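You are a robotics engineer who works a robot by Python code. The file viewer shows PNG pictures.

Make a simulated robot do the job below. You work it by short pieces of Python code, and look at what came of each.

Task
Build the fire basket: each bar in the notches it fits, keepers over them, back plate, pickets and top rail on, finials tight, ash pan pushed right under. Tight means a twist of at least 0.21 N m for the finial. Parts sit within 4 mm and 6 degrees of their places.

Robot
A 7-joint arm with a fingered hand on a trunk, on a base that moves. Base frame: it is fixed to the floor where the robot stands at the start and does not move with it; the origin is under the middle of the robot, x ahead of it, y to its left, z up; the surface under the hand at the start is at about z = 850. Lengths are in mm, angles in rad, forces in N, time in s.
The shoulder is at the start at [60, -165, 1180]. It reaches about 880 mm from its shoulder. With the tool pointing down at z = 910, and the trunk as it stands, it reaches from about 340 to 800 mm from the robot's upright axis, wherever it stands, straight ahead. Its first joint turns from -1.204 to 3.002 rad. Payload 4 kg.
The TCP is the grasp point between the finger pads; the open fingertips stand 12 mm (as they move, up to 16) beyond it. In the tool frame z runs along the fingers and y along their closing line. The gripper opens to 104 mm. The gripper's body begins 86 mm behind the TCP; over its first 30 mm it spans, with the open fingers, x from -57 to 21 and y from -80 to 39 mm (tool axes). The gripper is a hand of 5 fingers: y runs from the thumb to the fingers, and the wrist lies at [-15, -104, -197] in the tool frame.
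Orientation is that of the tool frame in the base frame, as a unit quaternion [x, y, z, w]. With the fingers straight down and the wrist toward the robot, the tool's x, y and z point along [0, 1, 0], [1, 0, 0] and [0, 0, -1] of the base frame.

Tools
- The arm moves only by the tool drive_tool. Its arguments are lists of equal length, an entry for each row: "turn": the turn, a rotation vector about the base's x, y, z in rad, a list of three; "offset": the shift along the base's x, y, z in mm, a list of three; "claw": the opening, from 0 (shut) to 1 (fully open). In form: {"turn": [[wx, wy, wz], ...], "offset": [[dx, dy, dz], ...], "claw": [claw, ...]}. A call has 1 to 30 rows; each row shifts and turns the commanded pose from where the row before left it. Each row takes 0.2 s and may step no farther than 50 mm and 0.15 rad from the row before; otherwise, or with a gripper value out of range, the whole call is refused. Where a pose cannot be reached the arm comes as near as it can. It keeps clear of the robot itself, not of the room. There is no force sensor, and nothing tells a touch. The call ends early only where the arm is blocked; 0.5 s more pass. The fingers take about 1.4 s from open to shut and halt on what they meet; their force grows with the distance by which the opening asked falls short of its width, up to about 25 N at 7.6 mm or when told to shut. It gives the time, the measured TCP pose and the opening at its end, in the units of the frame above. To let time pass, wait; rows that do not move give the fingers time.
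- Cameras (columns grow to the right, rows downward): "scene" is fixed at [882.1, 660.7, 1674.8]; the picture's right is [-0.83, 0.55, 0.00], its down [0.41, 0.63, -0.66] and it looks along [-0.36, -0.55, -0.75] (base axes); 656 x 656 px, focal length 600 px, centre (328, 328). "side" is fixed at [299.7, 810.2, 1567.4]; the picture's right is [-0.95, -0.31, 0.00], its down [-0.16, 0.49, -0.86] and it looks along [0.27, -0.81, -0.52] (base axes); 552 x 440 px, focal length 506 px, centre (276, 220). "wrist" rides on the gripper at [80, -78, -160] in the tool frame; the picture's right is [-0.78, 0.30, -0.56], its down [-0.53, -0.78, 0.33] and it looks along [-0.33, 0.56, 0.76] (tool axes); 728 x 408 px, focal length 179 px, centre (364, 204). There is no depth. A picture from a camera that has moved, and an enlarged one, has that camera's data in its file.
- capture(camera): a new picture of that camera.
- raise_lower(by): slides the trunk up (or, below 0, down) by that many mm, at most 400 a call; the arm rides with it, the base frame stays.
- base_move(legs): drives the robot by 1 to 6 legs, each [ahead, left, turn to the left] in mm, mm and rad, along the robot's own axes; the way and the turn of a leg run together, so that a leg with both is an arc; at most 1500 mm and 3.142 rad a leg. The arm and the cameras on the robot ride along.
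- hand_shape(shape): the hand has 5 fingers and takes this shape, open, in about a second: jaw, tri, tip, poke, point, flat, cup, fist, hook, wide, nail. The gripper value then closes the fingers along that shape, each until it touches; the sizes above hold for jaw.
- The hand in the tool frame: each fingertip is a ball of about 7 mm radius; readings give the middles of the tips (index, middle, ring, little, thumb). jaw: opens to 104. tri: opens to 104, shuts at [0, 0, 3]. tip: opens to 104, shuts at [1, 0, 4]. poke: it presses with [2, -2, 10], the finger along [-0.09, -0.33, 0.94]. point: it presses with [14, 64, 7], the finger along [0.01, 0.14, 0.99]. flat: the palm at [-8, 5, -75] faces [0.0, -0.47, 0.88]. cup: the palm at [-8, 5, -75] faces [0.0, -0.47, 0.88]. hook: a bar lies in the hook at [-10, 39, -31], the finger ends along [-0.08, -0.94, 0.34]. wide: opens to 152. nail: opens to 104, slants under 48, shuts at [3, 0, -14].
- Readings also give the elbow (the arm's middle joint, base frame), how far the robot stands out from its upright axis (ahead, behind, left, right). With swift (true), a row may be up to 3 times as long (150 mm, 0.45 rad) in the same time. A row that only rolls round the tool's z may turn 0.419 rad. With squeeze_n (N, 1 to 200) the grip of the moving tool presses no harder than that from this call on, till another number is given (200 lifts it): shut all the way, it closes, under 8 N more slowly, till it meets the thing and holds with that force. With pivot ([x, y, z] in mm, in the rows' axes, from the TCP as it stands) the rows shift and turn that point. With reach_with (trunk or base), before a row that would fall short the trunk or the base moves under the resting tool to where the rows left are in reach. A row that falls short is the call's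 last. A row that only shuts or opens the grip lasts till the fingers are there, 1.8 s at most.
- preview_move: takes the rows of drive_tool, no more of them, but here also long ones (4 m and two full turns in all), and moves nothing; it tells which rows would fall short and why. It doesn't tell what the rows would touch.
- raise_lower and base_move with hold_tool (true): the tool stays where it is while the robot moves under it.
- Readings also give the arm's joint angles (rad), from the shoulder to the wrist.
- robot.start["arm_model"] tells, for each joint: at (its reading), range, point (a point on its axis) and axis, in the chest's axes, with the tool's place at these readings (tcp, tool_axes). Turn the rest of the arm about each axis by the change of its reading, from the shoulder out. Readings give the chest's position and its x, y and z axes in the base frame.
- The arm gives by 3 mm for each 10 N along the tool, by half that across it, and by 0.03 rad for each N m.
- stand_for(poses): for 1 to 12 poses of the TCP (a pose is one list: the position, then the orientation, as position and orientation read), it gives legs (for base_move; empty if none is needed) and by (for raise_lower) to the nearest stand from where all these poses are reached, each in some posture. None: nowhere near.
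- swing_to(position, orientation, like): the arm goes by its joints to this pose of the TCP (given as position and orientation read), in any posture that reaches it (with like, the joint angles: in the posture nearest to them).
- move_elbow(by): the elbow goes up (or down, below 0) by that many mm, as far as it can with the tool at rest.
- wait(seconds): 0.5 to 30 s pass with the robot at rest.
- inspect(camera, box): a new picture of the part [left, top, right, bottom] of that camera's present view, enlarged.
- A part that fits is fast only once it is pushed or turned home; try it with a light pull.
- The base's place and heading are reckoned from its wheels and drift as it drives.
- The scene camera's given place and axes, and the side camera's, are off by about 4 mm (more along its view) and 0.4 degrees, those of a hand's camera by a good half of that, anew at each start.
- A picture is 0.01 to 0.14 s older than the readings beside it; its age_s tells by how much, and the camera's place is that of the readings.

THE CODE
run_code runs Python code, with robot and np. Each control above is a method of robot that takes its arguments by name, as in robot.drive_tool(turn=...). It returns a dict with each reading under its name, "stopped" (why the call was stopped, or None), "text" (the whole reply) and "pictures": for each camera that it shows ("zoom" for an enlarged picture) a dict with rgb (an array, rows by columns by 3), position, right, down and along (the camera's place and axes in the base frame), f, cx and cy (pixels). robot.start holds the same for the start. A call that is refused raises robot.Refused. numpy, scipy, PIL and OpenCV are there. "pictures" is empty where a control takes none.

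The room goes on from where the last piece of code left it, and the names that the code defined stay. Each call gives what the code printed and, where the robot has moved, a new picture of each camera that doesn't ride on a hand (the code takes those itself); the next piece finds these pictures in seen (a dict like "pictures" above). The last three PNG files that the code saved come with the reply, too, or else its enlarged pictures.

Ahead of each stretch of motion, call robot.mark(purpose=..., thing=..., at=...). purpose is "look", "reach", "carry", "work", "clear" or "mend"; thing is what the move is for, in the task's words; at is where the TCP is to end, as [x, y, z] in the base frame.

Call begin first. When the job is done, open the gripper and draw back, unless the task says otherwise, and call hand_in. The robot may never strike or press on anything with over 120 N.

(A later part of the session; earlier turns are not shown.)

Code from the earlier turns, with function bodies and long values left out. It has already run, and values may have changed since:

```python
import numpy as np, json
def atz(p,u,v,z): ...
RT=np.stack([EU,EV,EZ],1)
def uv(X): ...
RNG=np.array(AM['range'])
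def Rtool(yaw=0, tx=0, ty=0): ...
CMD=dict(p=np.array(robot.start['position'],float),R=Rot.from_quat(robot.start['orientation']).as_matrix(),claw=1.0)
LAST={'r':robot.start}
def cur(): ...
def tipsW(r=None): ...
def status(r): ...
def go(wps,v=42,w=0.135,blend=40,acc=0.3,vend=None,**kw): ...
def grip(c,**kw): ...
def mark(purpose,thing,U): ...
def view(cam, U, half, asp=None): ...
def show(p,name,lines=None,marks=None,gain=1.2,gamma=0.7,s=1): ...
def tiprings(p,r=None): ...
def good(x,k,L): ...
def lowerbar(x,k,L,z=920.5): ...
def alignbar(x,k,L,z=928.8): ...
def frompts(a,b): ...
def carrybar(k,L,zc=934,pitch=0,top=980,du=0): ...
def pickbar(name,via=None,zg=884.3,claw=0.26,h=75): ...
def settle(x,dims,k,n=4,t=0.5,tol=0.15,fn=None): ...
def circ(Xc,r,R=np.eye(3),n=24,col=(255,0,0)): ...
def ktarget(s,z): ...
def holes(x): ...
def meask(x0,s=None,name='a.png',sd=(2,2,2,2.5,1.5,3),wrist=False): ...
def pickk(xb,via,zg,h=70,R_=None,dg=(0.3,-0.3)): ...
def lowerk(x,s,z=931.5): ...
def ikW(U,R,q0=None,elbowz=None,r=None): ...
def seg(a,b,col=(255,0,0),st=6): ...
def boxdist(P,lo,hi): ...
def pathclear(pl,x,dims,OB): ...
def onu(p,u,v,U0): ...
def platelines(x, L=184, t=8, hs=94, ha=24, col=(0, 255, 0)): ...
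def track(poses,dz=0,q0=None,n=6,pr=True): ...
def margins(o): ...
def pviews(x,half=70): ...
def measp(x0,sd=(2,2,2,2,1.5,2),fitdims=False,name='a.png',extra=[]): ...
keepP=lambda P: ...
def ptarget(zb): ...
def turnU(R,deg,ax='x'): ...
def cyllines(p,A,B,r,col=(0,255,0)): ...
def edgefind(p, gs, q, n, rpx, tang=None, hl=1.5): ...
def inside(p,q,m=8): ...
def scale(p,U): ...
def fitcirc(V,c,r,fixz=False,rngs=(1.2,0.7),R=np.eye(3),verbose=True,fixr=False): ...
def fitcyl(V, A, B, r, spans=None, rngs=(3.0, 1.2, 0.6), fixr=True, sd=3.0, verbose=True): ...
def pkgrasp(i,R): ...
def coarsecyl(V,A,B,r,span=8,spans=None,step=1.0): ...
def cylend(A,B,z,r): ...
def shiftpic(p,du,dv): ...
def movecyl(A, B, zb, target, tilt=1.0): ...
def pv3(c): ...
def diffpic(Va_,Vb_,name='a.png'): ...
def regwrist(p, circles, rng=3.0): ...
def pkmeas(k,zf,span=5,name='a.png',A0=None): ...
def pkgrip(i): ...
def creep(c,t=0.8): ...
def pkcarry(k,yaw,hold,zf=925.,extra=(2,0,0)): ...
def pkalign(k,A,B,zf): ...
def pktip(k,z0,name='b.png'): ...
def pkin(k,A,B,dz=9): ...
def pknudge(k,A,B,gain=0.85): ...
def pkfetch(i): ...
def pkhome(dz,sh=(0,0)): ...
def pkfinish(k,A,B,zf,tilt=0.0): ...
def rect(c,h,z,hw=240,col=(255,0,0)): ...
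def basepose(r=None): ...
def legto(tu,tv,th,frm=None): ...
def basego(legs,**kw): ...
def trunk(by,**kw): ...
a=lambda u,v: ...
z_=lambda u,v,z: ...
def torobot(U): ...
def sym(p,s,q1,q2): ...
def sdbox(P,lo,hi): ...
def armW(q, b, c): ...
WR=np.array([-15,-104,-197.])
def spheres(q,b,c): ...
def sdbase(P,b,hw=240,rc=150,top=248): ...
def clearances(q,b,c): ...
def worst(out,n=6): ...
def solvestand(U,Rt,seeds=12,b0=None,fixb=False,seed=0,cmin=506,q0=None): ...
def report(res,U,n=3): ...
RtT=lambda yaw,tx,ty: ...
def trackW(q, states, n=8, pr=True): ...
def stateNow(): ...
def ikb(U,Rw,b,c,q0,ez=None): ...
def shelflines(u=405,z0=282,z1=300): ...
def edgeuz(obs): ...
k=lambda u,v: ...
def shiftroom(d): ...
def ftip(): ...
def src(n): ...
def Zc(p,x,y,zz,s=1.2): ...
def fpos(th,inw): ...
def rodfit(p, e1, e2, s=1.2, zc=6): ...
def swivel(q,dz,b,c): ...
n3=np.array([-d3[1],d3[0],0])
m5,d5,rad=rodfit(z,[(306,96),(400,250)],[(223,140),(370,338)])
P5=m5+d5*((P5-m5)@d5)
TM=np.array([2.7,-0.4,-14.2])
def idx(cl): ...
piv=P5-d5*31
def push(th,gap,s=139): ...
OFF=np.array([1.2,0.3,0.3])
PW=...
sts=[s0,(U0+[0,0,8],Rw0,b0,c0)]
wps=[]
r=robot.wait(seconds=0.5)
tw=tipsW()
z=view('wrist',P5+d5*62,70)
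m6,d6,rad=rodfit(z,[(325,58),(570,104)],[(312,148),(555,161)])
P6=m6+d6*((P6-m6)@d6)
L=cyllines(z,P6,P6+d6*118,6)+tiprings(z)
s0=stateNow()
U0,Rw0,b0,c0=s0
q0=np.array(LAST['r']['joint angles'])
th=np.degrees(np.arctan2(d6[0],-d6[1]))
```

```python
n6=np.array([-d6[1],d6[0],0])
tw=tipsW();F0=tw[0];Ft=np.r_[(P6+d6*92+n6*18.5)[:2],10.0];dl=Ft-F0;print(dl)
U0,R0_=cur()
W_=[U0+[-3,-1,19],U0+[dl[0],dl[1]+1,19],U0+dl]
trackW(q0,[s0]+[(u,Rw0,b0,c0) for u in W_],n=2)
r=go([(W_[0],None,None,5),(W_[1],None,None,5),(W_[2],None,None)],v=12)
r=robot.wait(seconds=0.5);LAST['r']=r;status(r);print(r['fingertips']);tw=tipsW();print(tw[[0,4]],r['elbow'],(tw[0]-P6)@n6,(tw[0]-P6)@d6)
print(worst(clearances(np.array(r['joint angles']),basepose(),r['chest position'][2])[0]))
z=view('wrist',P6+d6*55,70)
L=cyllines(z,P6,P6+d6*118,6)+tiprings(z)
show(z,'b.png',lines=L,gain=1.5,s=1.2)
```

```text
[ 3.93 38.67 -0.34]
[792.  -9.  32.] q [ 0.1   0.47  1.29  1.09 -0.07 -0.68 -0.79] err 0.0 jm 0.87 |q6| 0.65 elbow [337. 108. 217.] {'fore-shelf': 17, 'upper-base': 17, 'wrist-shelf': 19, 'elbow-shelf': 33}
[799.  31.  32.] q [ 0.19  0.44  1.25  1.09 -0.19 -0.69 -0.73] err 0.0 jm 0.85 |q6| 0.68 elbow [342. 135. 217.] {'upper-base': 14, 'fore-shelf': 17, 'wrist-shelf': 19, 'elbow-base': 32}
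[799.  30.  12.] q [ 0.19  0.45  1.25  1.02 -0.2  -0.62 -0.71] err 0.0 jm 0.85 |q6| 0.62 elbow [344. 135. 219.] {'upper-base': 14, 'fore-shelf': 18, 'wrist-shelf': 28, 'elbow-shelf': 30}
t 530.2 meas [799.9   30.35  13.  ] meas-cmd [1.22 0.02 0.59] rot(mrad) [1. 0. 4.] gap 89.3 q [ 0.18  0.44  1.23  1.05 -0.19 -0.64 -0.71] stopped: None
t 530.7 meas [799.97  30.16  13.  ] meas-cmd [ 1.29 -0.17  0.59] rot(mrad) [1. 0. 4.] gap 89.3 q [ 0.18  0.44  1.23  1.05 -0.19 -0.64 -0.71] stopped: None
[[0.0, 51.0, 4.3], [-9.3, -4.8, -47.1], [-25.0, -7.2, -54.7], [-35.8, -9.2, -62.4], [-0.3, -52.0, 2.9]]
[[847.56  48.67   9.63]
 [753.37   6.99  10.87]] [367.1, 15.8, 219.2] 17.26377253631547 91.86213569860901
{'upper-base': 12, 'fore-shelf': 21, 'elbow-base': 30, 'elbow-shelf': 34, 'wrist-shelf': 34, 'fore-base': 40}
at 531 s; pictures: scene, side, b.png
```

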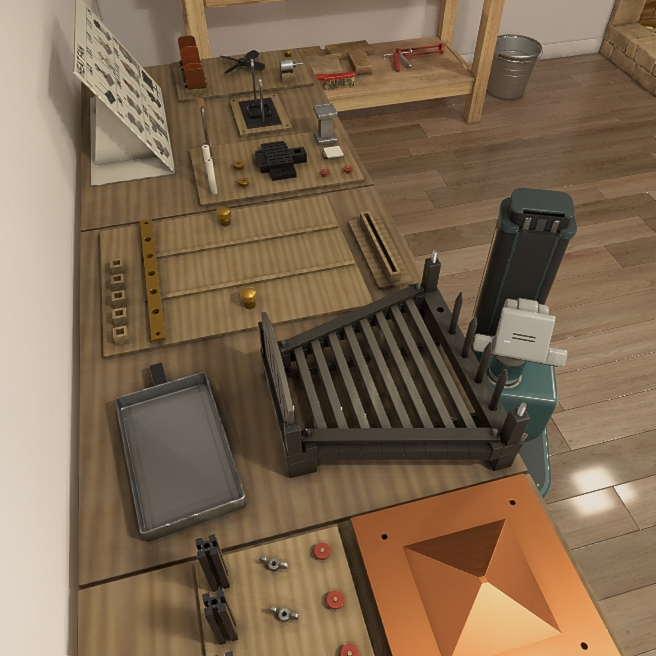

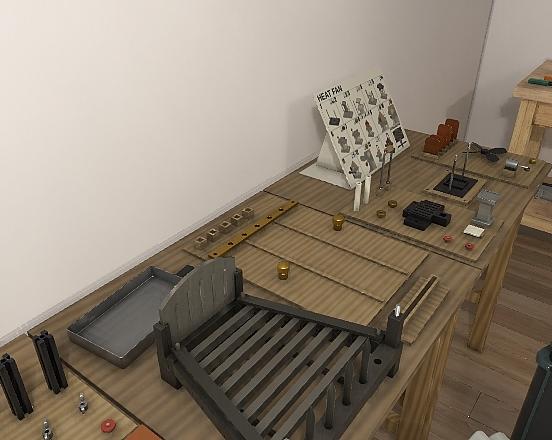

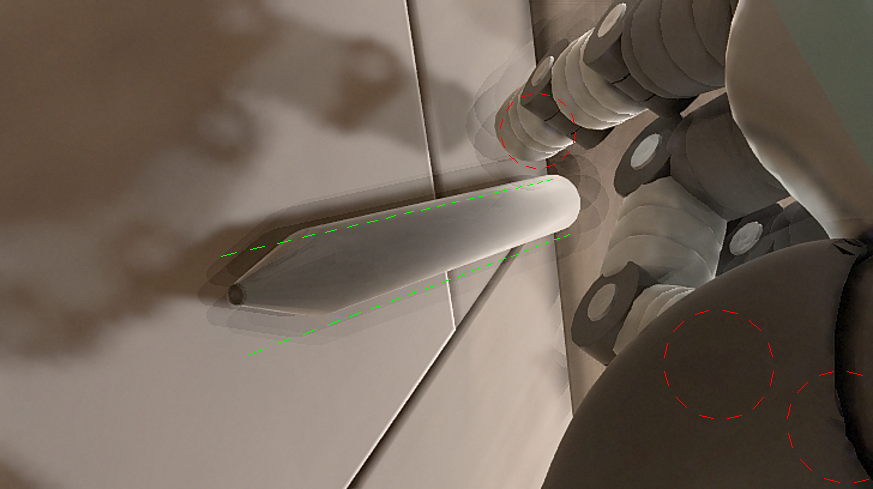

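```python
s0=stateNow();U0,Rw0,b0,c0=s0;q0=np.array(LAST['r']['joint angles'])
def idx(cl): return np.array([0,16.6+(51-16.6)*(cl-0.2)/0.65,3.5+0.8*(cl-0.2)/0.65])
piv=P6-d6*13+n6*1.0
OFF=np.array([1.0,0.3,0.5])
def pushw(PW):
    sts=[s0];wps=[]
    for th_,g_,s_,yaw,ty,cl in PW:
        Rw=RtT(yaw,0,ty);U=push(th_,g_,s_)-Rw@idx(cl)-OFF;sts.append((U,Rw,b0,c0));wps.append((U,Rtool(yaw,0,ty),cl,5));print(push(th_,g_,s_),(U+Rw@WR).round(0))
    trackW(q0,sts,n=2);return wps
wps=pushw([(58,11.5,105,24,-36,0.85),(50,11.5,105,24,-34,0.85),(42,11.5,105,24,-32,0.85),(35,11.5,105,24,-30,0.85)])
mark('mend','picket',wps[-1][0])
r=go(wps,v=7,w=0.05,acc=0.5,vend=1)
r=robot.wait(seconds=0.5);LAST['r']=r;status(r);print(r['fingertips']);tw=tipsW();print(tw[[0,4]],r['elbow'])
print(worst(clearances(np.array(r['joint angles']),basepose(),r['chest position'][2])[0]))
t=np.radians(35);dd=np.array([np.sin(t),-np.cos(t),0]);A=piv+dd*13
z=view('wrist',A+dd*50,80)
L=cyllines(z,A,A+dd*118,6)+tiprings(z)
show(z,'b.png',lines=L,gain=1.5,s=1.2)
```

```text
[840.37  30.87   9.3 ] [655.  65. 180.]
[833.06  18.08   9.3 ] [650.  46. 184.]
[824.04   6.43   9.3 ] [643.  29. 187.]
[814.88  -2.65   9.3 ] [637.  14. 191.]
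[792.  12.  12.] q [ 0.13  0.46  1.26  1.04 -0.09 -0.65 -0.75] err 0.0 jm 0.86 |q6| 0.64 elbow [340. 117. 217.] {'upper-base': 16, 'fore-shelf': 19, 'elbow-shelf': 32, 'wrist-shelf': 35}
[784.  -1.  12.] q [ 0.09  0.47  1.28  1.06 -0.   -0.69 -0.78] err 0.0 jm 0.87 |q6| 0.67 elbow [336. 105. 217.] {'upper-base': 17, 'fore-shelf': 21, 'wrist-shelf': 31, 'elbow-shelf': 36}
[776. -13.  12.] q [ 0.05  0.47  1.3   1.08  0.08 -0.72 -0.82] err 0.0 jm 0.87 |q6| 0.70 elbow [330.  94. 215.] {'upper-base': 16, 'fore-shelf': 21, 'wrist-shelf': 28, 'elbow-base': 36}
[766. -22.  13.] q [ 0.02  0.46  1.32  1.11  0.15 -0.76 -0.84] err 0.0 jm 0.86 |q6| 0.74 elbow [325.  86. 214.] {'upper-base': 14, 'fore-shelf': 21, 'wrist-shelf': 24, 'elbow-base': 35}
t 533.1 meas [767.21 -22.18  13.  ] meas-cmd [ 0.8  -0.44  0.48] rot(mrad) [-3. -2.  2.] gap 89.3 q [ 0.03  0.45  1.32  1.14  0.14 -0.77 -0.84] stopped: None
t 533.6 meas [767.12 -20.94  13.6 ] meas-cmd [0.7  0.79 1.08] rot(mrad) [ 4. -5.  2.] gap 89.3 q [ 0.02  0.44  1.32  1.15  0.15 -0.77 -0.85] stopped: None
[[0.0, 51.0, 4.3], [-9.3, -4.8, -47.1], [-25.0, -7.2, -54.7], [-35.8, -9.2, -62.4], [-0.3, -52.0, 2.9]]
[[814.57  -2.06  10.2 ]
 [720.36 -43.73  10.9 ]] [332.4, -21.5, 212.4]
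{'upper-base': 10, 'wrist-shelf': 20, 'fore-shelf': 23, 'elbow-base': 30, 'fore-base': 40, 'elbow-shelf': 53}
at 534 s; pictures: scene, side, b.png
```

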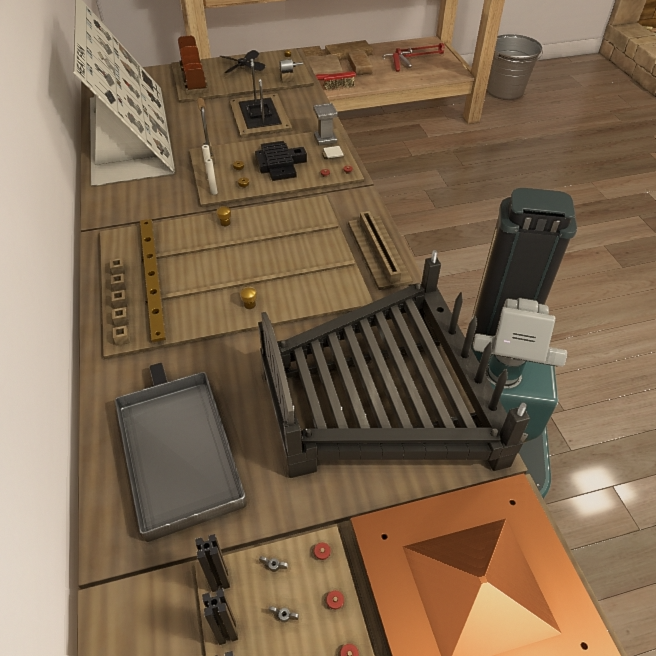

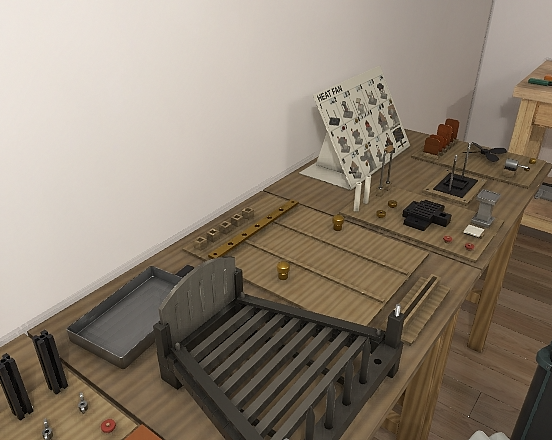

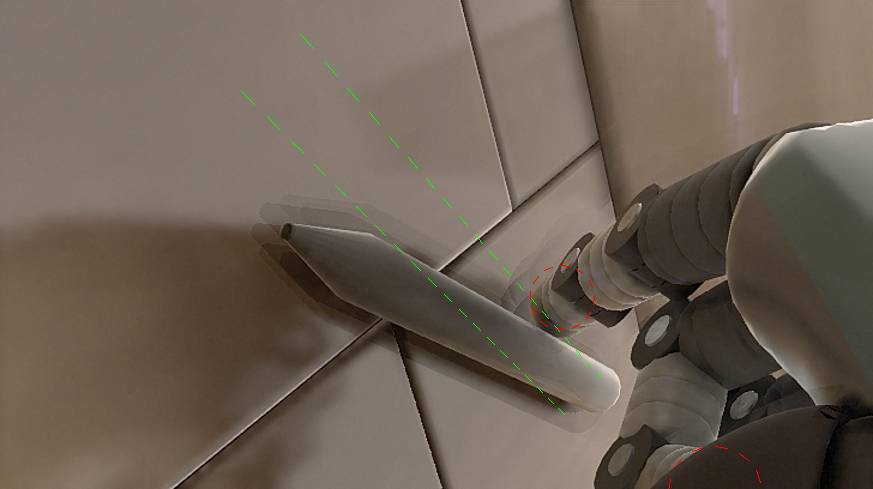

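```python
m7,d7,rad=rodfit(z,[(378,236),(600,361)],[(348,301),(575,407)]);print(m7,d7,rad,np.degrees(np.arctan2(d7[0],-d7[1])))
P7=uv(atz(z,288/1.2,232/1.2,6));print(P7);P7=m7+d7*((P7-m7)@d7);print(P7,P7+d7*118);n7=np.array([-d7[1],d7[0],0])
print((tw[0]-P7)@n7,(tw[0]-P7)@d7)
L=cyllines(z,P7,P7+d7*118,6)+tiprings(z)
show(z,'b.png',lines=L,gain=1.5,s=1.2)
```

```text
[791.2    0.64   6.  ] [ 0.74 -0.67  0.  ] 6.038924522712041 47.80025114139707
[744.07  42.98   6.  ]
[744.27  43.19   6.  ] [831.68 -36.07   6.  ]
13.693639308912877 82.47729048347782
at 534 s; pictures: b.png
```

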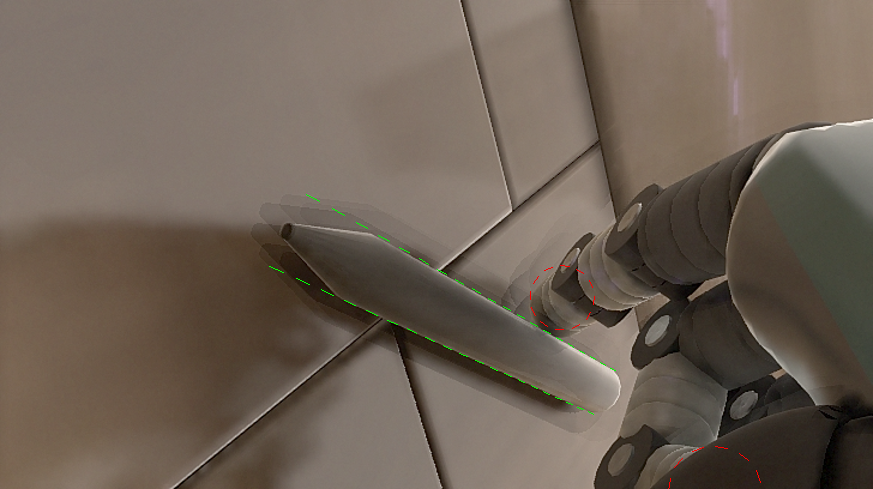

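```python
s0=stateNow();U0,Rw0,b0,c0=s0;q0=np.array(LAST['r']['joint angles'])
piv=P7-d7*10+n7*1.0
OFF=np.array([1.2,0.5,0.8])
wps=pushw([(47.8,15.5,102,24,-33,0.85),(47.8,15,119,24,-37,0.85),(42,11.5,120,23,-36,0.85),(35,11.5,120,22,-34,0.85),(28,11.5,119,21,-32,0.85),(22,11.5,119,20,-30,0.85)])
mark('mend','picket',wps[-1][0])
r=go(wps,v=7.5,w=0.05,acc=0.5,vend=1)
r=robot.wait(seconds=0.5);LAST['r']=r;status(r);print(r['fingertips']);tw=tipsW();print(tw[[0,4]],r['elbow'])
print(worst(clearances(np.array(r['joint angles']),basepose(),r['chest position'][2])[0]))
t=np.radians(22);dd=np.array([np.sin(t),-np.cos(t),0]);A=piv+dd*10
z=view('wrist',A+dd*50,80)
L=cyllines(z,A,A+dd*118,6)+tiprings(z)
show(z,'b.png',lines=L,gain=1.5,s=1.2)
```

```text
[823.51  -6.38   9.3 ] [641.  19. 185.]
[835.76 -18.17   9.3 ] [649.  18. 178.]
[826.37 -30.83   9.3 ] [641.   6. 180.]
[815.78 -41.05   9.3 ] [633.  -7. 184.]
[803.55 -49.02   9.3 ] [624. -17. 187.]
[792.77 -55.38   9.3 ] [616. -27. 190.]
[775. -25.  12.] q [ 0.03  0.47  1.32  1.07  0.09 -0.7  -0.84] err 0.0 jm 0.87 |q6| 0.70 elbow [329.  89. 216.] {'upper-base': 16, 'fore-shelf': 21, 'wrist-shelf': 27, 'elbow-base': 36}
[787. -37.  12.] q [ 0.04  0.5   1.31  1.    0.03 -0.62 -0.83] err 0.0 jm 0.89 |q6| 0.62 elbow [338.  88. 221.] {'fore-shelf': 18, 'upper-base': 21, 'wrist-shelf': 33, 'elbow-shelf': 33}
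[777. -49.  12.] q [ 0.02  0.49  1.33  1.03  0.06 -0.65 -0.83] err 0.0 jm 0.89 |q6| 0.63 elbow [331.  82. 218.] {'fore-shelf': 19, 'upper-base': 21, 'wrist-shelf': 35, 'elbow-shelf': 37}
[766. -58.  12.] q [-0.01  0.48  1.36  1.07  0.11 -0.68 -0.84] err 0.0 jm 0.88 |q6| 0.67 elbow [325.  75. 216.] {'upper-base': 18, 'fore-shelf': 21, 'wrist-shelf': 31, 'elbow-base': 40}
[754. -66.  12.] q [-0.04  0.46  1.38  1.11  0.14 -0.73 -0.84] err 0.0 jm 0.86 |q6| 0.71 elbow [316.  71. 213.] {'upper-base': 13, 'fore-shelf': 23, 'wrist-shelf': 28, 'elbow-base': 34}
[743. -71.  12.] q [-0.05  0.44  1.41  1.14  0.18 -0.76 -0.84] err 0.0 jm 0.84 |q6| 0.75 elbow [310.  68. 211.] {'upper-base': 10, 'wrist-shelf': 25, 'fore-shelf': 25, 'elbow-base': 29}
t 536.5 meas [744.61 -71.11  12.4 ] meas-cmd [1.69 0.19 0.18] rot(mrad) [2. 2. 1.] gap 89.3 q [-0.04  0.43  1.4   1.17  0.17 -0.78 -0.85] stopped: None
t 537.0 meas [744.73 -71.17  12.6 ] meas-cmd [1.82 0.13 0.38] rot(mrad) [3. 4. 2.] gap 89.3 q [-0.04  0.43  1.4   1.17  0.17 -0.78 -0.85] stopped: None
[[0.0, 51.0, 4.3], [-9.3, -4.8, -47.1], [-25.0, -7.2, -54.7], [-35.8, -9.2, -62.4], [-0.3, -52.0, 2.9]]
[[793.35 -55.65   8.72]
 [696.48 -90.64  10.38]] [317.6, -36.3, 208.9]
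{'upper-base': 7, 'wrist-shelf': 21, 'fore-shelf': 25, 'elbow-base': 26, 'fore-base': 36, 'hand-floor': 55}
at 537 s; pictures: scene, side, b.png
```

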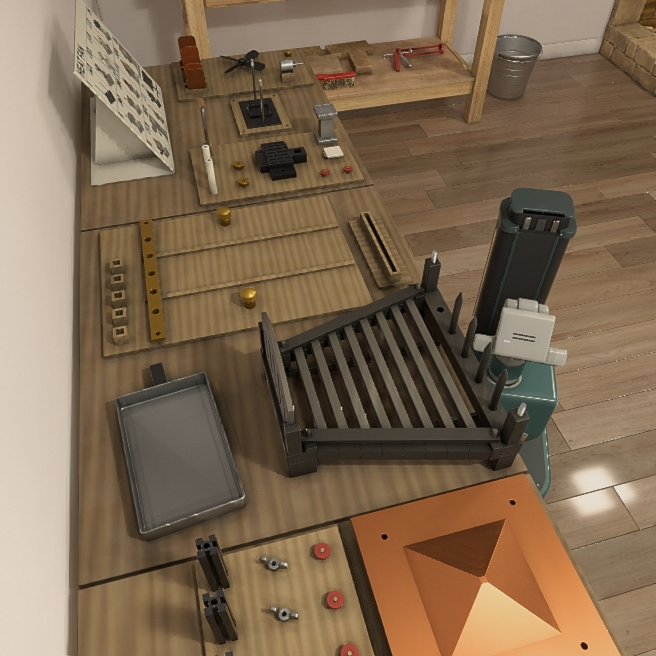

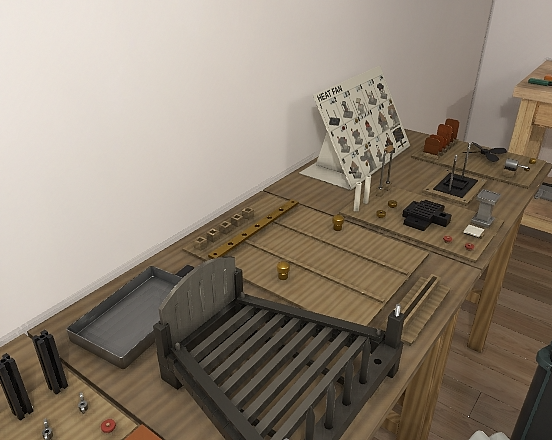

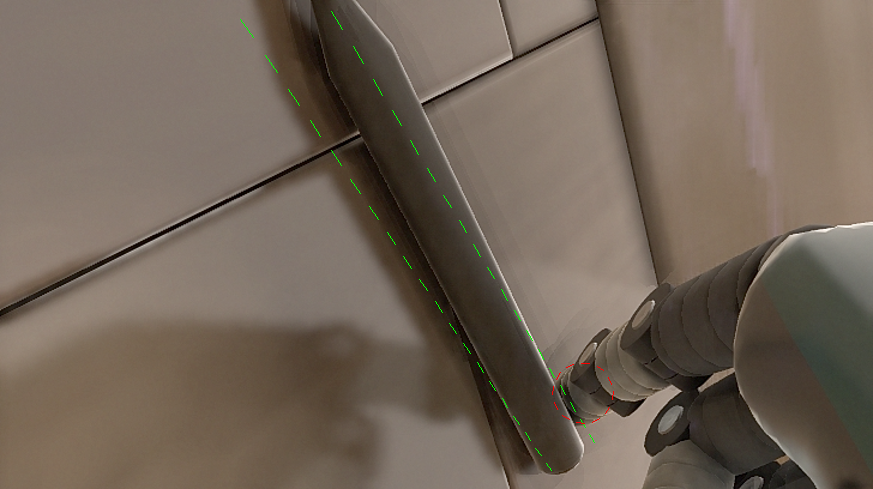

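```python
m8,d8,rad=rodfit(z,[(397,52),(578,432)],[(331,82),(535,460)]);print(m8,d8,rad,np.degrees(np.arctan2(d8[0],-d8[1])))
Cb=uv(atz(z,364/1.2,67/1.2,6));P8=m8+d8*((Cb-m8)@d8-18);n8=np.array([-d8[1],d8[0],0]);print(P8,(tw[0]-P8)@n8,(tw[0]-P8)@d8)
th8=np.degrees(np.arctan2(d8[0],-d8[1]))
s0=stateNow();U0,Rw0,b0,c0=s0;q0=np.array(LAST['r']['joint angles'])
piv=P8+d8*3;R_=(tw[0]-piv)@d8;g_=(tw[0]-piv)@n8
OFF=np.array([1.5,0.3,0.3])
wps=pushw([(th8-7,g_,R_,18,-28,0.70),(th8-14,g_,R_-1,15,-25,0.55),(th8-21,g_,R_-2,12,-22,0.42),(th8-27,g_,R_-3,9,-20,0.32)])
t=np.radians(th8-27);dd=np.array([np.sin(t),-np.cos(t),0]);A=piv-dd*3
Rg=RtT(th8-27,0,0);G=np.r_[(A+dd*58)[:2],8.0]-Rg@TM;W=G+Rg@WR;print(G,W.round(0),np.hypot(*(W[:2]-[166,145])))
```

```text
[768.31 -17.07   6.  ] [ 0.25 -0.97  0.  ] 5.85800602953643 14.582142962331528
[752.12  45.16   6.  ] 14.519950043896177 107.94926182552352
[781.12 -59.86   9.3 ] [615. -28. 194.]
[768.45 -61.54   9.3 ] [614. -29. 197.]
[755.8  -61.67   9.3 ] [612. -30. 201.]
[745.13 -60.43   9.3 ] [610. -27. 203.]
[738. -72.  13.] q [-0.04  0.44  1.43  1.16  0.16 -0.8  -0.82] err 0.0 jm 0.84 |q6| 0.78 elbow [310.  71. 210.] {'upper-base': 8, 'wrist-shelf': 21, 'fore-shelf': 25, 'elbow-base': 28}
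[733. -69.  13.] q [-0.02  0.43  1.45  1.17  0.14 -0.84 -0.77] err 0.0 jm 0.83 |q6| 0.82 elbow [311.  77. 209.] {'upper-base': 7, 'wrist-shelf': 18, 'fore-shelf': 24, 'elbow-base': 27}
[726. -66.  12.] q [-0.    0.42  1.48  1.19  0.13 -0.88 -0.72] err 0.0 jm 0.83 |q6| 0.86 elbow [311.  82. 208.] {'upper-base': 5, 'wrist-shelf': 14, 'fore-shelf': 24, 'elbow-base': 25}
[721. -63.  12.] q [ 0.02  0.41  1.5   1.21  0.09 -0.91 -0.67] err 0.0 jm 0.81 |q6| 0.89 elbow [311.  90. 206.] {'upper-base': 2, 'wrist-shelf': 12, 'elbow-base': 21, 'fore-shelf': 24}
[740.86 -14.18  -6.2 ] [636.  -6. 191.] 493.86557846490433
at 537 s; pictures: none, as the robot has not moved
```

```python
mark('mend','picket',wps[-1][0])
r=go(wps,v=7.5,w=0.05,acc=0.5,vend=1)
r=robot.wait(seconds=0.5);LAST['r']=r;status(r);print(r['fingertips']);tw=tipsW();print(tw[[0,4]],r['elbow'])
print(worst(clearances(np.array(r['joint angles']),basepose(),r['chest position'][2])[0]))
z=view('wrist',A+dd*45,80)
L=cyllines(z,A,A+dd*118,6)+tiprings(z)
show(z,'b.png',lines=L,gain=1.5,s=1.2)
```

```text
t 539.1 meas [722.08 -62.74  13.1 ] meas-cmd [1.31 0.34 0.67] rot(mrad) [-2.  3.  5.] gap 28.8 q [ 0.02  0.4   1.48  1.24  0.09 -0.92 -0.67] stopped: None
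t 539.6 meas [722.2  -62.81  13.5 ] meas-cmd [1.43 0.28 1.07] rot(mrad) [-2.  3.  5.] gap 32.4 q [ 0.02  0.4   1.48  1.24  0.09 -0.92 -0.67] stopped: None
[[0.5, 24.0, 3.7], [-8.9, -3.9, -49.0], [-25.5, -7.5, -55.6], [-36.0, -7.7, -63.0], [0.6, -25.2, 2.2]]
[[746.01 -59.73   9.78]
 [697.36 -67.07  11.3 ]] [321.2, -15.3, 201.8]
{'upper-base': 0, 'wrist-shelf': 9, 'elbow-base': 17, 'fore-shelf': 23, 'fore-base': 27, 'hand-shelf': 56}
at 540 s; pictures: scene, side, b.png
```

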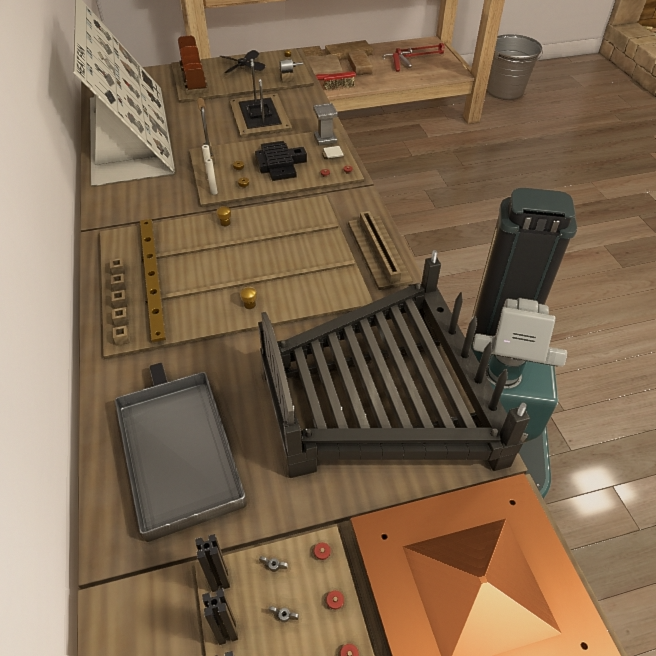

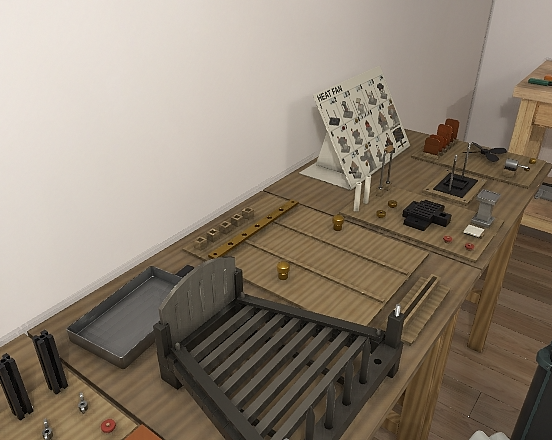

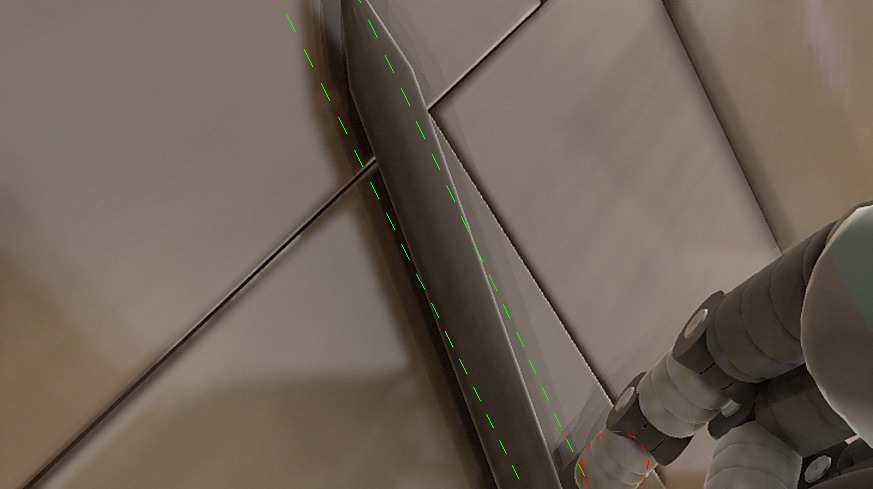

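```python
m9,d9,rad=rodfit(z,[(414,72),(560,486)],[(350,92),(496,486)]);d9=d9*(1 if d9[1]<0 else -1);th9=np.degrees(np.arctan2(d9[0],-d9[1]));print(m9,d9,rad,th9)
Cb=uv(atz(z,381/1.2,80/1.2,6));P9=m9+d9*((Cb-m9)@d9-18);n9=np.array([-d9[1],d9[0],0]);print(P9,(tw[[0,4]]-P9)@n9,(tw[[0,4]]-P9)@d9)
s0=stateNow();U0,Rw0,b0,c0=s0;q0=np.array(LAST['r']['joint angles'])
GP=P9+d9*57
Ra=RtT(th9+8,0,-22);Ua=np.r_[GP[:2],13.5]-Ra@np.array([0.5,0,3.])-OFF
Rg=RtT(th9,0,-2);G=np.r_[GP[:2],11.0]-Rg@TM-OFF
print(Ua,G)
trackW(q0,[s0,(Ua,Ra,b0,c0),(G,Rg,b0,c0)],n=4)
```

```text
[740.78  -8.25   6.  ] [-0.36 -0.93  0.  ] 5.872534759963901 -21.265125632506155
[761.83  45.82   6.  ] [ 23.54 -19.14] [104.1  128.59]
[739.8   -6.95  16.17] [738.87 -10.72  -3.4 ]
[740.  -7.  16.] q [ 0.3   0.41  1.43  1.14 -0.57 -0.91 -0.1 ] err 0.0 jm 0.80 |q6| 0.90 elbow [345. 168. 220.] {'upper-base': 1, 'wrist-shelf': 11, 'fore-shelf': 13, 'elbow-base': 18}
[739. -11.  -3.] q [ 0.3   0.43  1.61  1.12 -0.28 -0.9  -0.12] err 0.0 jm 0.81 |q6| 0.90 elbow [351. 158. 222.] {'wrist-shelf': 11, 'upper-base': 12, 'fore-shelf': 12, 'elbow-shelf': 23}
at 540 s; pictures: none, as the robot has not moved
```

```python
mark('mend','picket',G)
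r=go([(Ua,Rtool(th9+8,0,-22),0.4)],v=16,w=0.09)
print(worst(clearances(np.array(r['joint angles']),basepose(),r['chest position'][2])[0]),tipsW()[[0,4]])
r=robot.hand_shape(shape='nail');LAST['r']=r;CMD['claw']=1.0;status(r)
r=grip(0.24)
print(tipsW()[[0,4]])
Rg=RtT(th9,0,0);G=np.r_[GP[:2],13.5]-Rg@TM-OFF
r=go([(Ua+[0,0,-9],Rtool(th9+6,0,-17),None,8),(G,Rtool(th9,0,0),None)],v=10,w=0.09)
r=robot.wait(seconds=0.5);LAST['r']=r;status(r);print(r['fingertips']);tw=tipsW();print(tw[[0,4]],r['elbow'],(tw[[0,4]]-P9)@n9,(tw[[0,4]]-P9)@d9)
print(worst(clearances(np.array(r['joint angles']),basepose(),r['chest position'][2])[0]))
z=view('wrist',GP-d9*8,65)
L=cyllines(z,P9,P9+d9*118,6)+tiprings(z)
show(z,'b.png',lines=L,gain=1.5,s=1.2)
```

```text
t 541.8 meas [741.    -7.24  16.4 ] meas-cmd [ 1.2  -0.29  0.23] rot(mrad) [ 4. -1. -1.] gap 39.9 q [ 0.33  0.39  1.44  1.17 -0.58 -0.91 -0.13] stopped: None
{'wrist-shelf': 7, 'upper-base': 8, 'fore-shelf': 12, 'elbow-base': 25, 'elbow-shelf': 29, 'fore-base': 35} [[767.47 -15.25  13.22]
 [712.61  -3.03  13.8 ]]
t 542.7 meas [740.97  -7.15  16.2 ] meas-cmd [ 1.16 -0.19  0.03] rot(mrad) [ 4. -1.  1.] gap 99.2 q [ 0.33  0.39  1.44  1.17 -0.58 -0.91 -0.13] stopped: None
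t 544.8 meas [740.97  -7.15  16.2 ] meas-cmd [ 1.16 -0.19  0.03] rot(mrad) [ 4. -1.  1.] gap 24.9 q [ 0.33  0.39  1.44  1.17 -0.58 -0.91 -0.13] stopped: None
[[760.14  -4.21  28.39]
 [722.39   4.28  29.38]]
t 546.9 meas [739.39  -9.68  -0.2 ] meas-cmd [0.35 0.58 0.8 ] rot(mrad) [ 0. -0.  2.] gap 26.6 q [ 0.32  0.42  1.63  1.16 -0.24 -0.92 -0.17] stopped: None
t 547.4 meas [739.46  -9.87  -0.3 ] meas-cmd [0.41 0.39 0.7 ] rot(mrad) [ 0. -0.  2.] gap 26.6 q [ 0.32  0.42  1.63  1.16 -0.24 -0.92 -0.17] stopped: None
[[3.4, 20.8, -13.7], [-9.0, -4.2, -46.7], [-25.4, -7.9, -54.9], [-36.9, -7.7, -61.8], [1.5, -20.7, -14.8]]
[[760.08 -14.2   13.4 ]
 [720.69  -1.    14.5 ]] [387.8, 41.7, 223.8] [ 20.14 -21.35] [56.57 58.56]
{'fore-shelf': 11, 'wrist-shelf': 14, 'upper-base': 15, 'elbow-shelf': 23, 'upper-shelf': 31, 'elbow-base': 32}
at 547 s; pictures: scene, side, b.png
```

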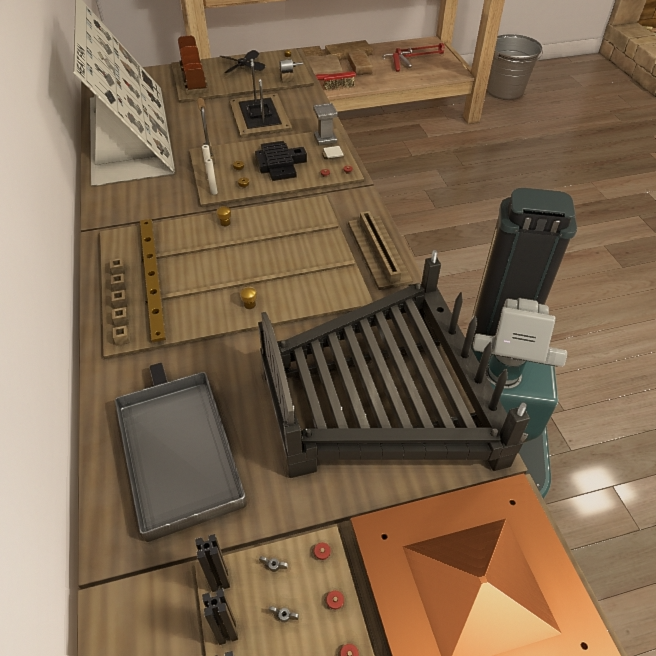

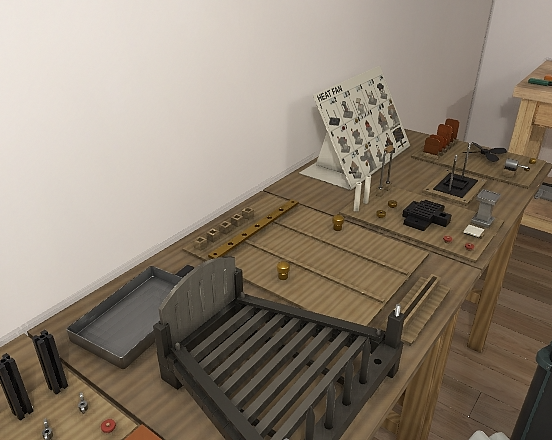

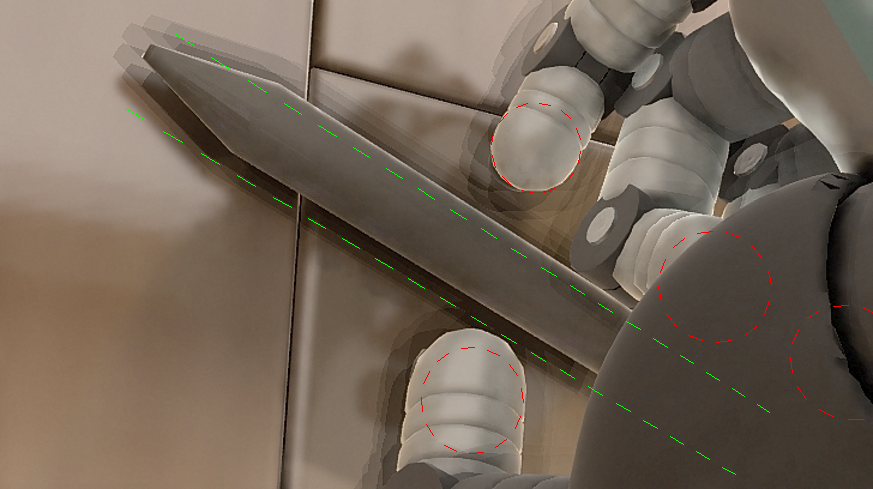

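```python
mA,dA,rad=rodfit(z,[(282,84),(628,308)],[(235,152),(596,371)]);dA=dA*(1 if dA[1]<0 else -1);print(mA,dA,rad,np.degrees(np.arctan2(dA[0],-dA[1])),(mA-P9)@n9)
PA=uv(atz(z,149/1.2,52/1.2,6));print(PA,(PA-P9)@d9)
U0,R0_=cur()
sh=n9*((mA-P9)@n9+0.0)
r=go([(U0+sh+[0,0,-3],None,0.21,2),(U0+sh+[0,0,-9],None,0.21)],v=4,acc=1,vend=1)
print(tipsW()[[0,4]],r['fingertips'])
r=grip(0.0,squeeze_n=5)
r=robot.wait(seconds=0.8);LAST['r']=r;status(r);print(r['fingertips']);tw=tipsW();print(tw[[0,4]],(tw[[0,4]]-P9)@n9)
z=view('wrist',GP-d9*8,65)
show(z,'a.png',lines=cyllines(z,P9+sh,P9+sh+d9*118,6)+tiprings(z),gain=1.5,s=1.2)
U0,R0_=cur()
r=go([(U0+[0,0,12],None,None)],v=4,acc=1,vend=1)
r=robot.wait(seconds=0.8);LAST['r']=r;status(r);print(r['fingertips']);tw=tipsW();print(tw[[0,4]],(tw[[0,4]]-P9)@n9)
print(worst(clearances(np.array(r['joint angles']),basepose(),r['chest position'][2])[0]))
z=view('wrist',GP-d9*8+[0,0,8],65)
show(z,'b.png',lines=cyllines(z,P9+sh,P9+sh+d9*118,6)+tiprings(z),gain=1.5,s=1.2)
```

```text
[745.93  -2.35   6.  ] [-0.36 -0.93  0.  ] 5.707769424726072 -21.339920174933024 2.6602664821499604
[764.51  46.24   6.  ] -1.363009055879811
t 548.4 meas [743.19 -10.94  -7.8 ] meas-cmd [1.66 0.29 2.2 ] rot(mrad) [-1. -1.  2.] gap 21.6 q [ 0.31  0.43  1.63  1.11 -0.24 -0.89 -0.16] stopped: None
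[[759.16 -14.2    6.93]
 [728.61  -2.82   8.17]] [[2.7, 16.1, -14.7], [-8.7, -4.6, -47.8], [-24.8, -6.8, -56.3], [-36.9, -7.7, -61.8], [2.3, -16.5, -16.0]]
t 549.1 meas [744.36 -11.28  -7.8 ] meas-cmd [ 2.84 -0.06  2.2 ] rot(mrad) [-3. -3. -0.] gap 13.6 q [ 0.31  0.43  1.63  1.11 -0.24 -0.89 -0.16] stopped: None
t 549.9 meas [743.92 -11.22  -8.3 ] meas-cmd [2.39 0.   1.7 ] rot(mrad) [-3. -3. -0.] gap 9.5 q [ 0.31  0.43  1.63  1.11 -0.24 -0.89 -0.16] stopped: None
[[4.5, 11.5, -13.9], [-9.4, -3.7, -52.5], [-26.0, -6.8, -59.7], [-35.9, -8.7, -65.5], [2.6, -13.5, -15.9]]
[[756.23 -11.16   5.63]
 [732.24  -3.85   7.55]] [15.45 -9.56]
t 551.3 meas [743.16 -11.79   3.4 ] meas-cmd [ 1.63 -0.57  1.4 ] rot(mrad) [-3.  3.  2.] gap 7.4 q [ 0.32  0.43  1.62  1.15 -0.24 -0.92 -0.16] stopped: None
t 552.1 meas [743.22 -11.98   3.4 ] meas-cmd [ 1.7  -0.76  1.4 ] rot(mrad) [-1.  1.  2.] gap 7.4 q [ 0.32  0.43  1.62  1.15 -0.24 -0.92 -0.16] stopped: None
[[3.2, 10.0, -13.9], [-9.0, -2.5, -57.2], [-24.7, -6.3, -64.4], [-36.9, -5.2, -69.2], [3.4, -12.3, -16.1]]
[[753.73 -12.58  17.29]
 [733.    -4.35  19.5 ]] [13.63 -8.67]
{'fore-shelf': 9, 'wrist-shelf': 12, 'upper-base': 17, 'elbow-shelf': 21, 'upper-shelf': 29, 'elbow-base': 35}
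at 552 s; pictures: scene, side, a.png, b.png
```

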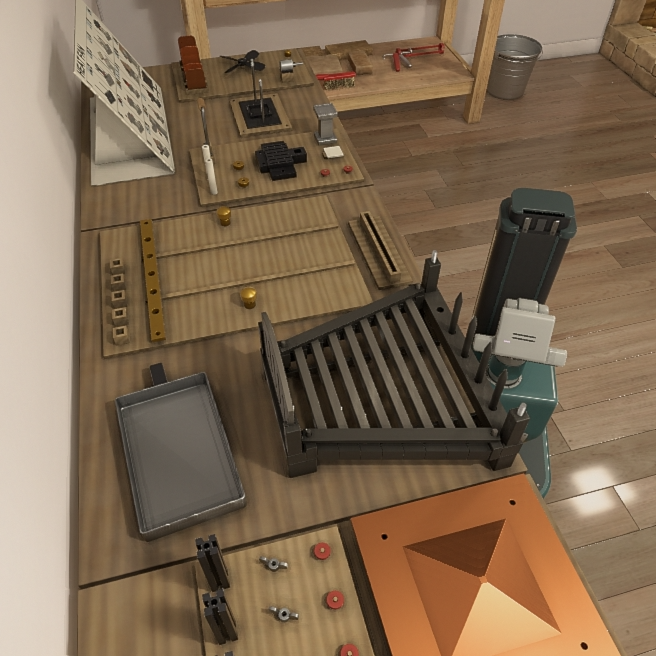

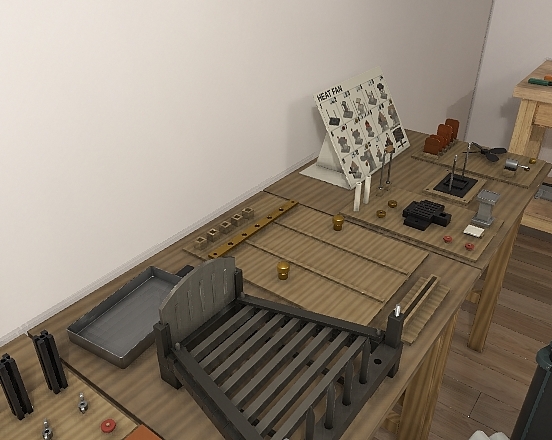

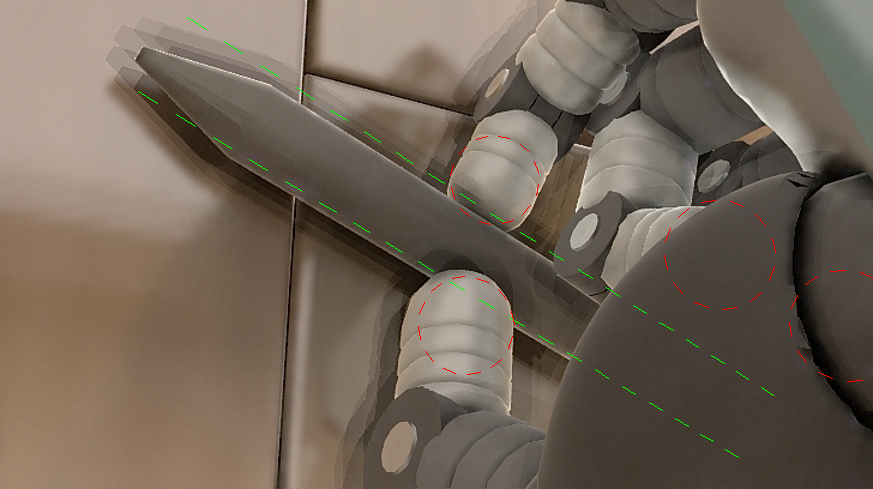

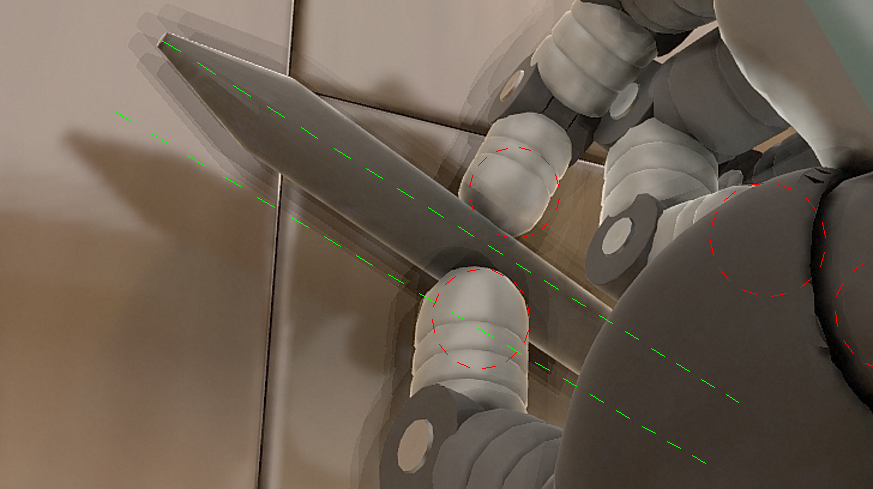

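```python
def ray(p,x,y,s=1.2):
    o=np.array(p['position']);dd=p['along']+p['right']*((x/s-p['cx'])/p['f'])+p['down']*((y/s-p['cy'])/p['f']);return uv(o),RT.T@(dd/np.linalg.norm(dd))
def axisfrom(p,e1,e2,pt,r=6.0,s=1.2):
    # cylinder of radius r from its two silhouettes; pt: pixel of the point
    ns=[]
    for e in(e1,e2):
        o,a=ray(p,*e[0],s);o,b=ray(p,*e[1],s);n=np.cross(a,b);ns.append(n/np.linalg.norm(n))
    d=np.cross(*ns);d/=np.linalg.norm(d)
    nm=ns[0]+ns[1];nm/=np.linalg.norm(nm);half=np.arccos(ns[0]@ns[1])/2;w=np.cross(d,nm);o,a=ray(p,*pt,s)
    w*=np.sign(w@a);c=o+w*r/np.sin(half);t=np.linalg.lstsq(np.c_[d,-a],o-c,rcond=None)[0];return c+d*t[0],d
tw=tipsW();mid=(tw[0]+tw[4])/2
o,a=ray(z,162,40)
t=((mid-o)@n9)/(a@n9);print('point if in the pinch plane',o+a*t,np.linalg.norm(o+a*t-mid))
bq=(o-mid)@a;cq=(o-mid)@(o-mid)-58.5**2
for sg in(-1,1):
    t=-bq+sg*np.sqrt(max(bq*bq-cq,0));print('point at 58.5',o+a*t,(o+a*t-mid)@n9)
print(axisfrom(z,[(294,79),(610,318)],[(266,163),(578,374)],(162,40)),mid)
print(RNG.round(2))
```

```text
point if in the pinch plane [764.67  46.27  18.8 ] 58.73911548686313
point at 58.5 [765.51  45.66  16.97] 1.0059936324964247
point at 58.5 [770.03  42.38   7.19] 6.410527667168822
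(array([764.3 ,  46.61,  20.35]), array([0.24, 0.92, 0.31])) [743.36  -8.47  18.39]
[[-1.15  2.97]
 [-0.4   2.57]
 [-2.57  2.57]
 [ 0.03  2.51]
 [-2.86  2.86]
 [-2.01  2.01]
 [-3.    3.  ]]
at 552 s; pictures: none, as the robot has not moved
```

```python
b=basepose();U0,R0_=cur()
mark('mend','picket',U0+[-600,0,0])
r=basego([legto(b[0]-600,b[1],b[2])])
print(r['fingertips'],r['text'][:300])
tw=tipsW();mid=(tw[0]+tw[4])/2;print(mid)
z=view('wrist',mid-d9*8,65)
show(z,'b.png',lines=tiprings(z),gain=1.5,s=1.2)
```

```text
base [-621.18  177.3    64.62] stopped None
t 555.8 meas [126.86   6.07   4.2 ] meas-cmd [1.08 7.74 2.2 ] rot(mrad) [-3.  0.  7.] gap 7.0 q [ 0.32  0.43  1.62  1.15 -0.24 -0.92 -0.16] stopped: None
[[4.3, 9.6, -13.9], [-9.0, -2.5, -57.2], [-25.2, -5.5, -63.8], [-36.9, -5.2, -69.2], [2.2, -12.3, -15.4]] clock: 555.8
position: [122.2, -34.6, 4.2]
orientation: [0.905, 0.426, -0.001, 0.001]
finger_gap: 7.0
shape: nail
fingertips: [[4.3, 9.6, -13.9], [-9.0, -2.5, -57.2], [-25.2, -5.5, -63.8], [-36.9, -5.2, -69.2], [2.2, -12.3, -15.4]]
joint angles: [0.316, 0.431, 1.625, 1.15, -0.243, -0.922, -0.162]
el
[126.77   9.63  18.84]
at 556 s; pictures: scene, side, b.png
```

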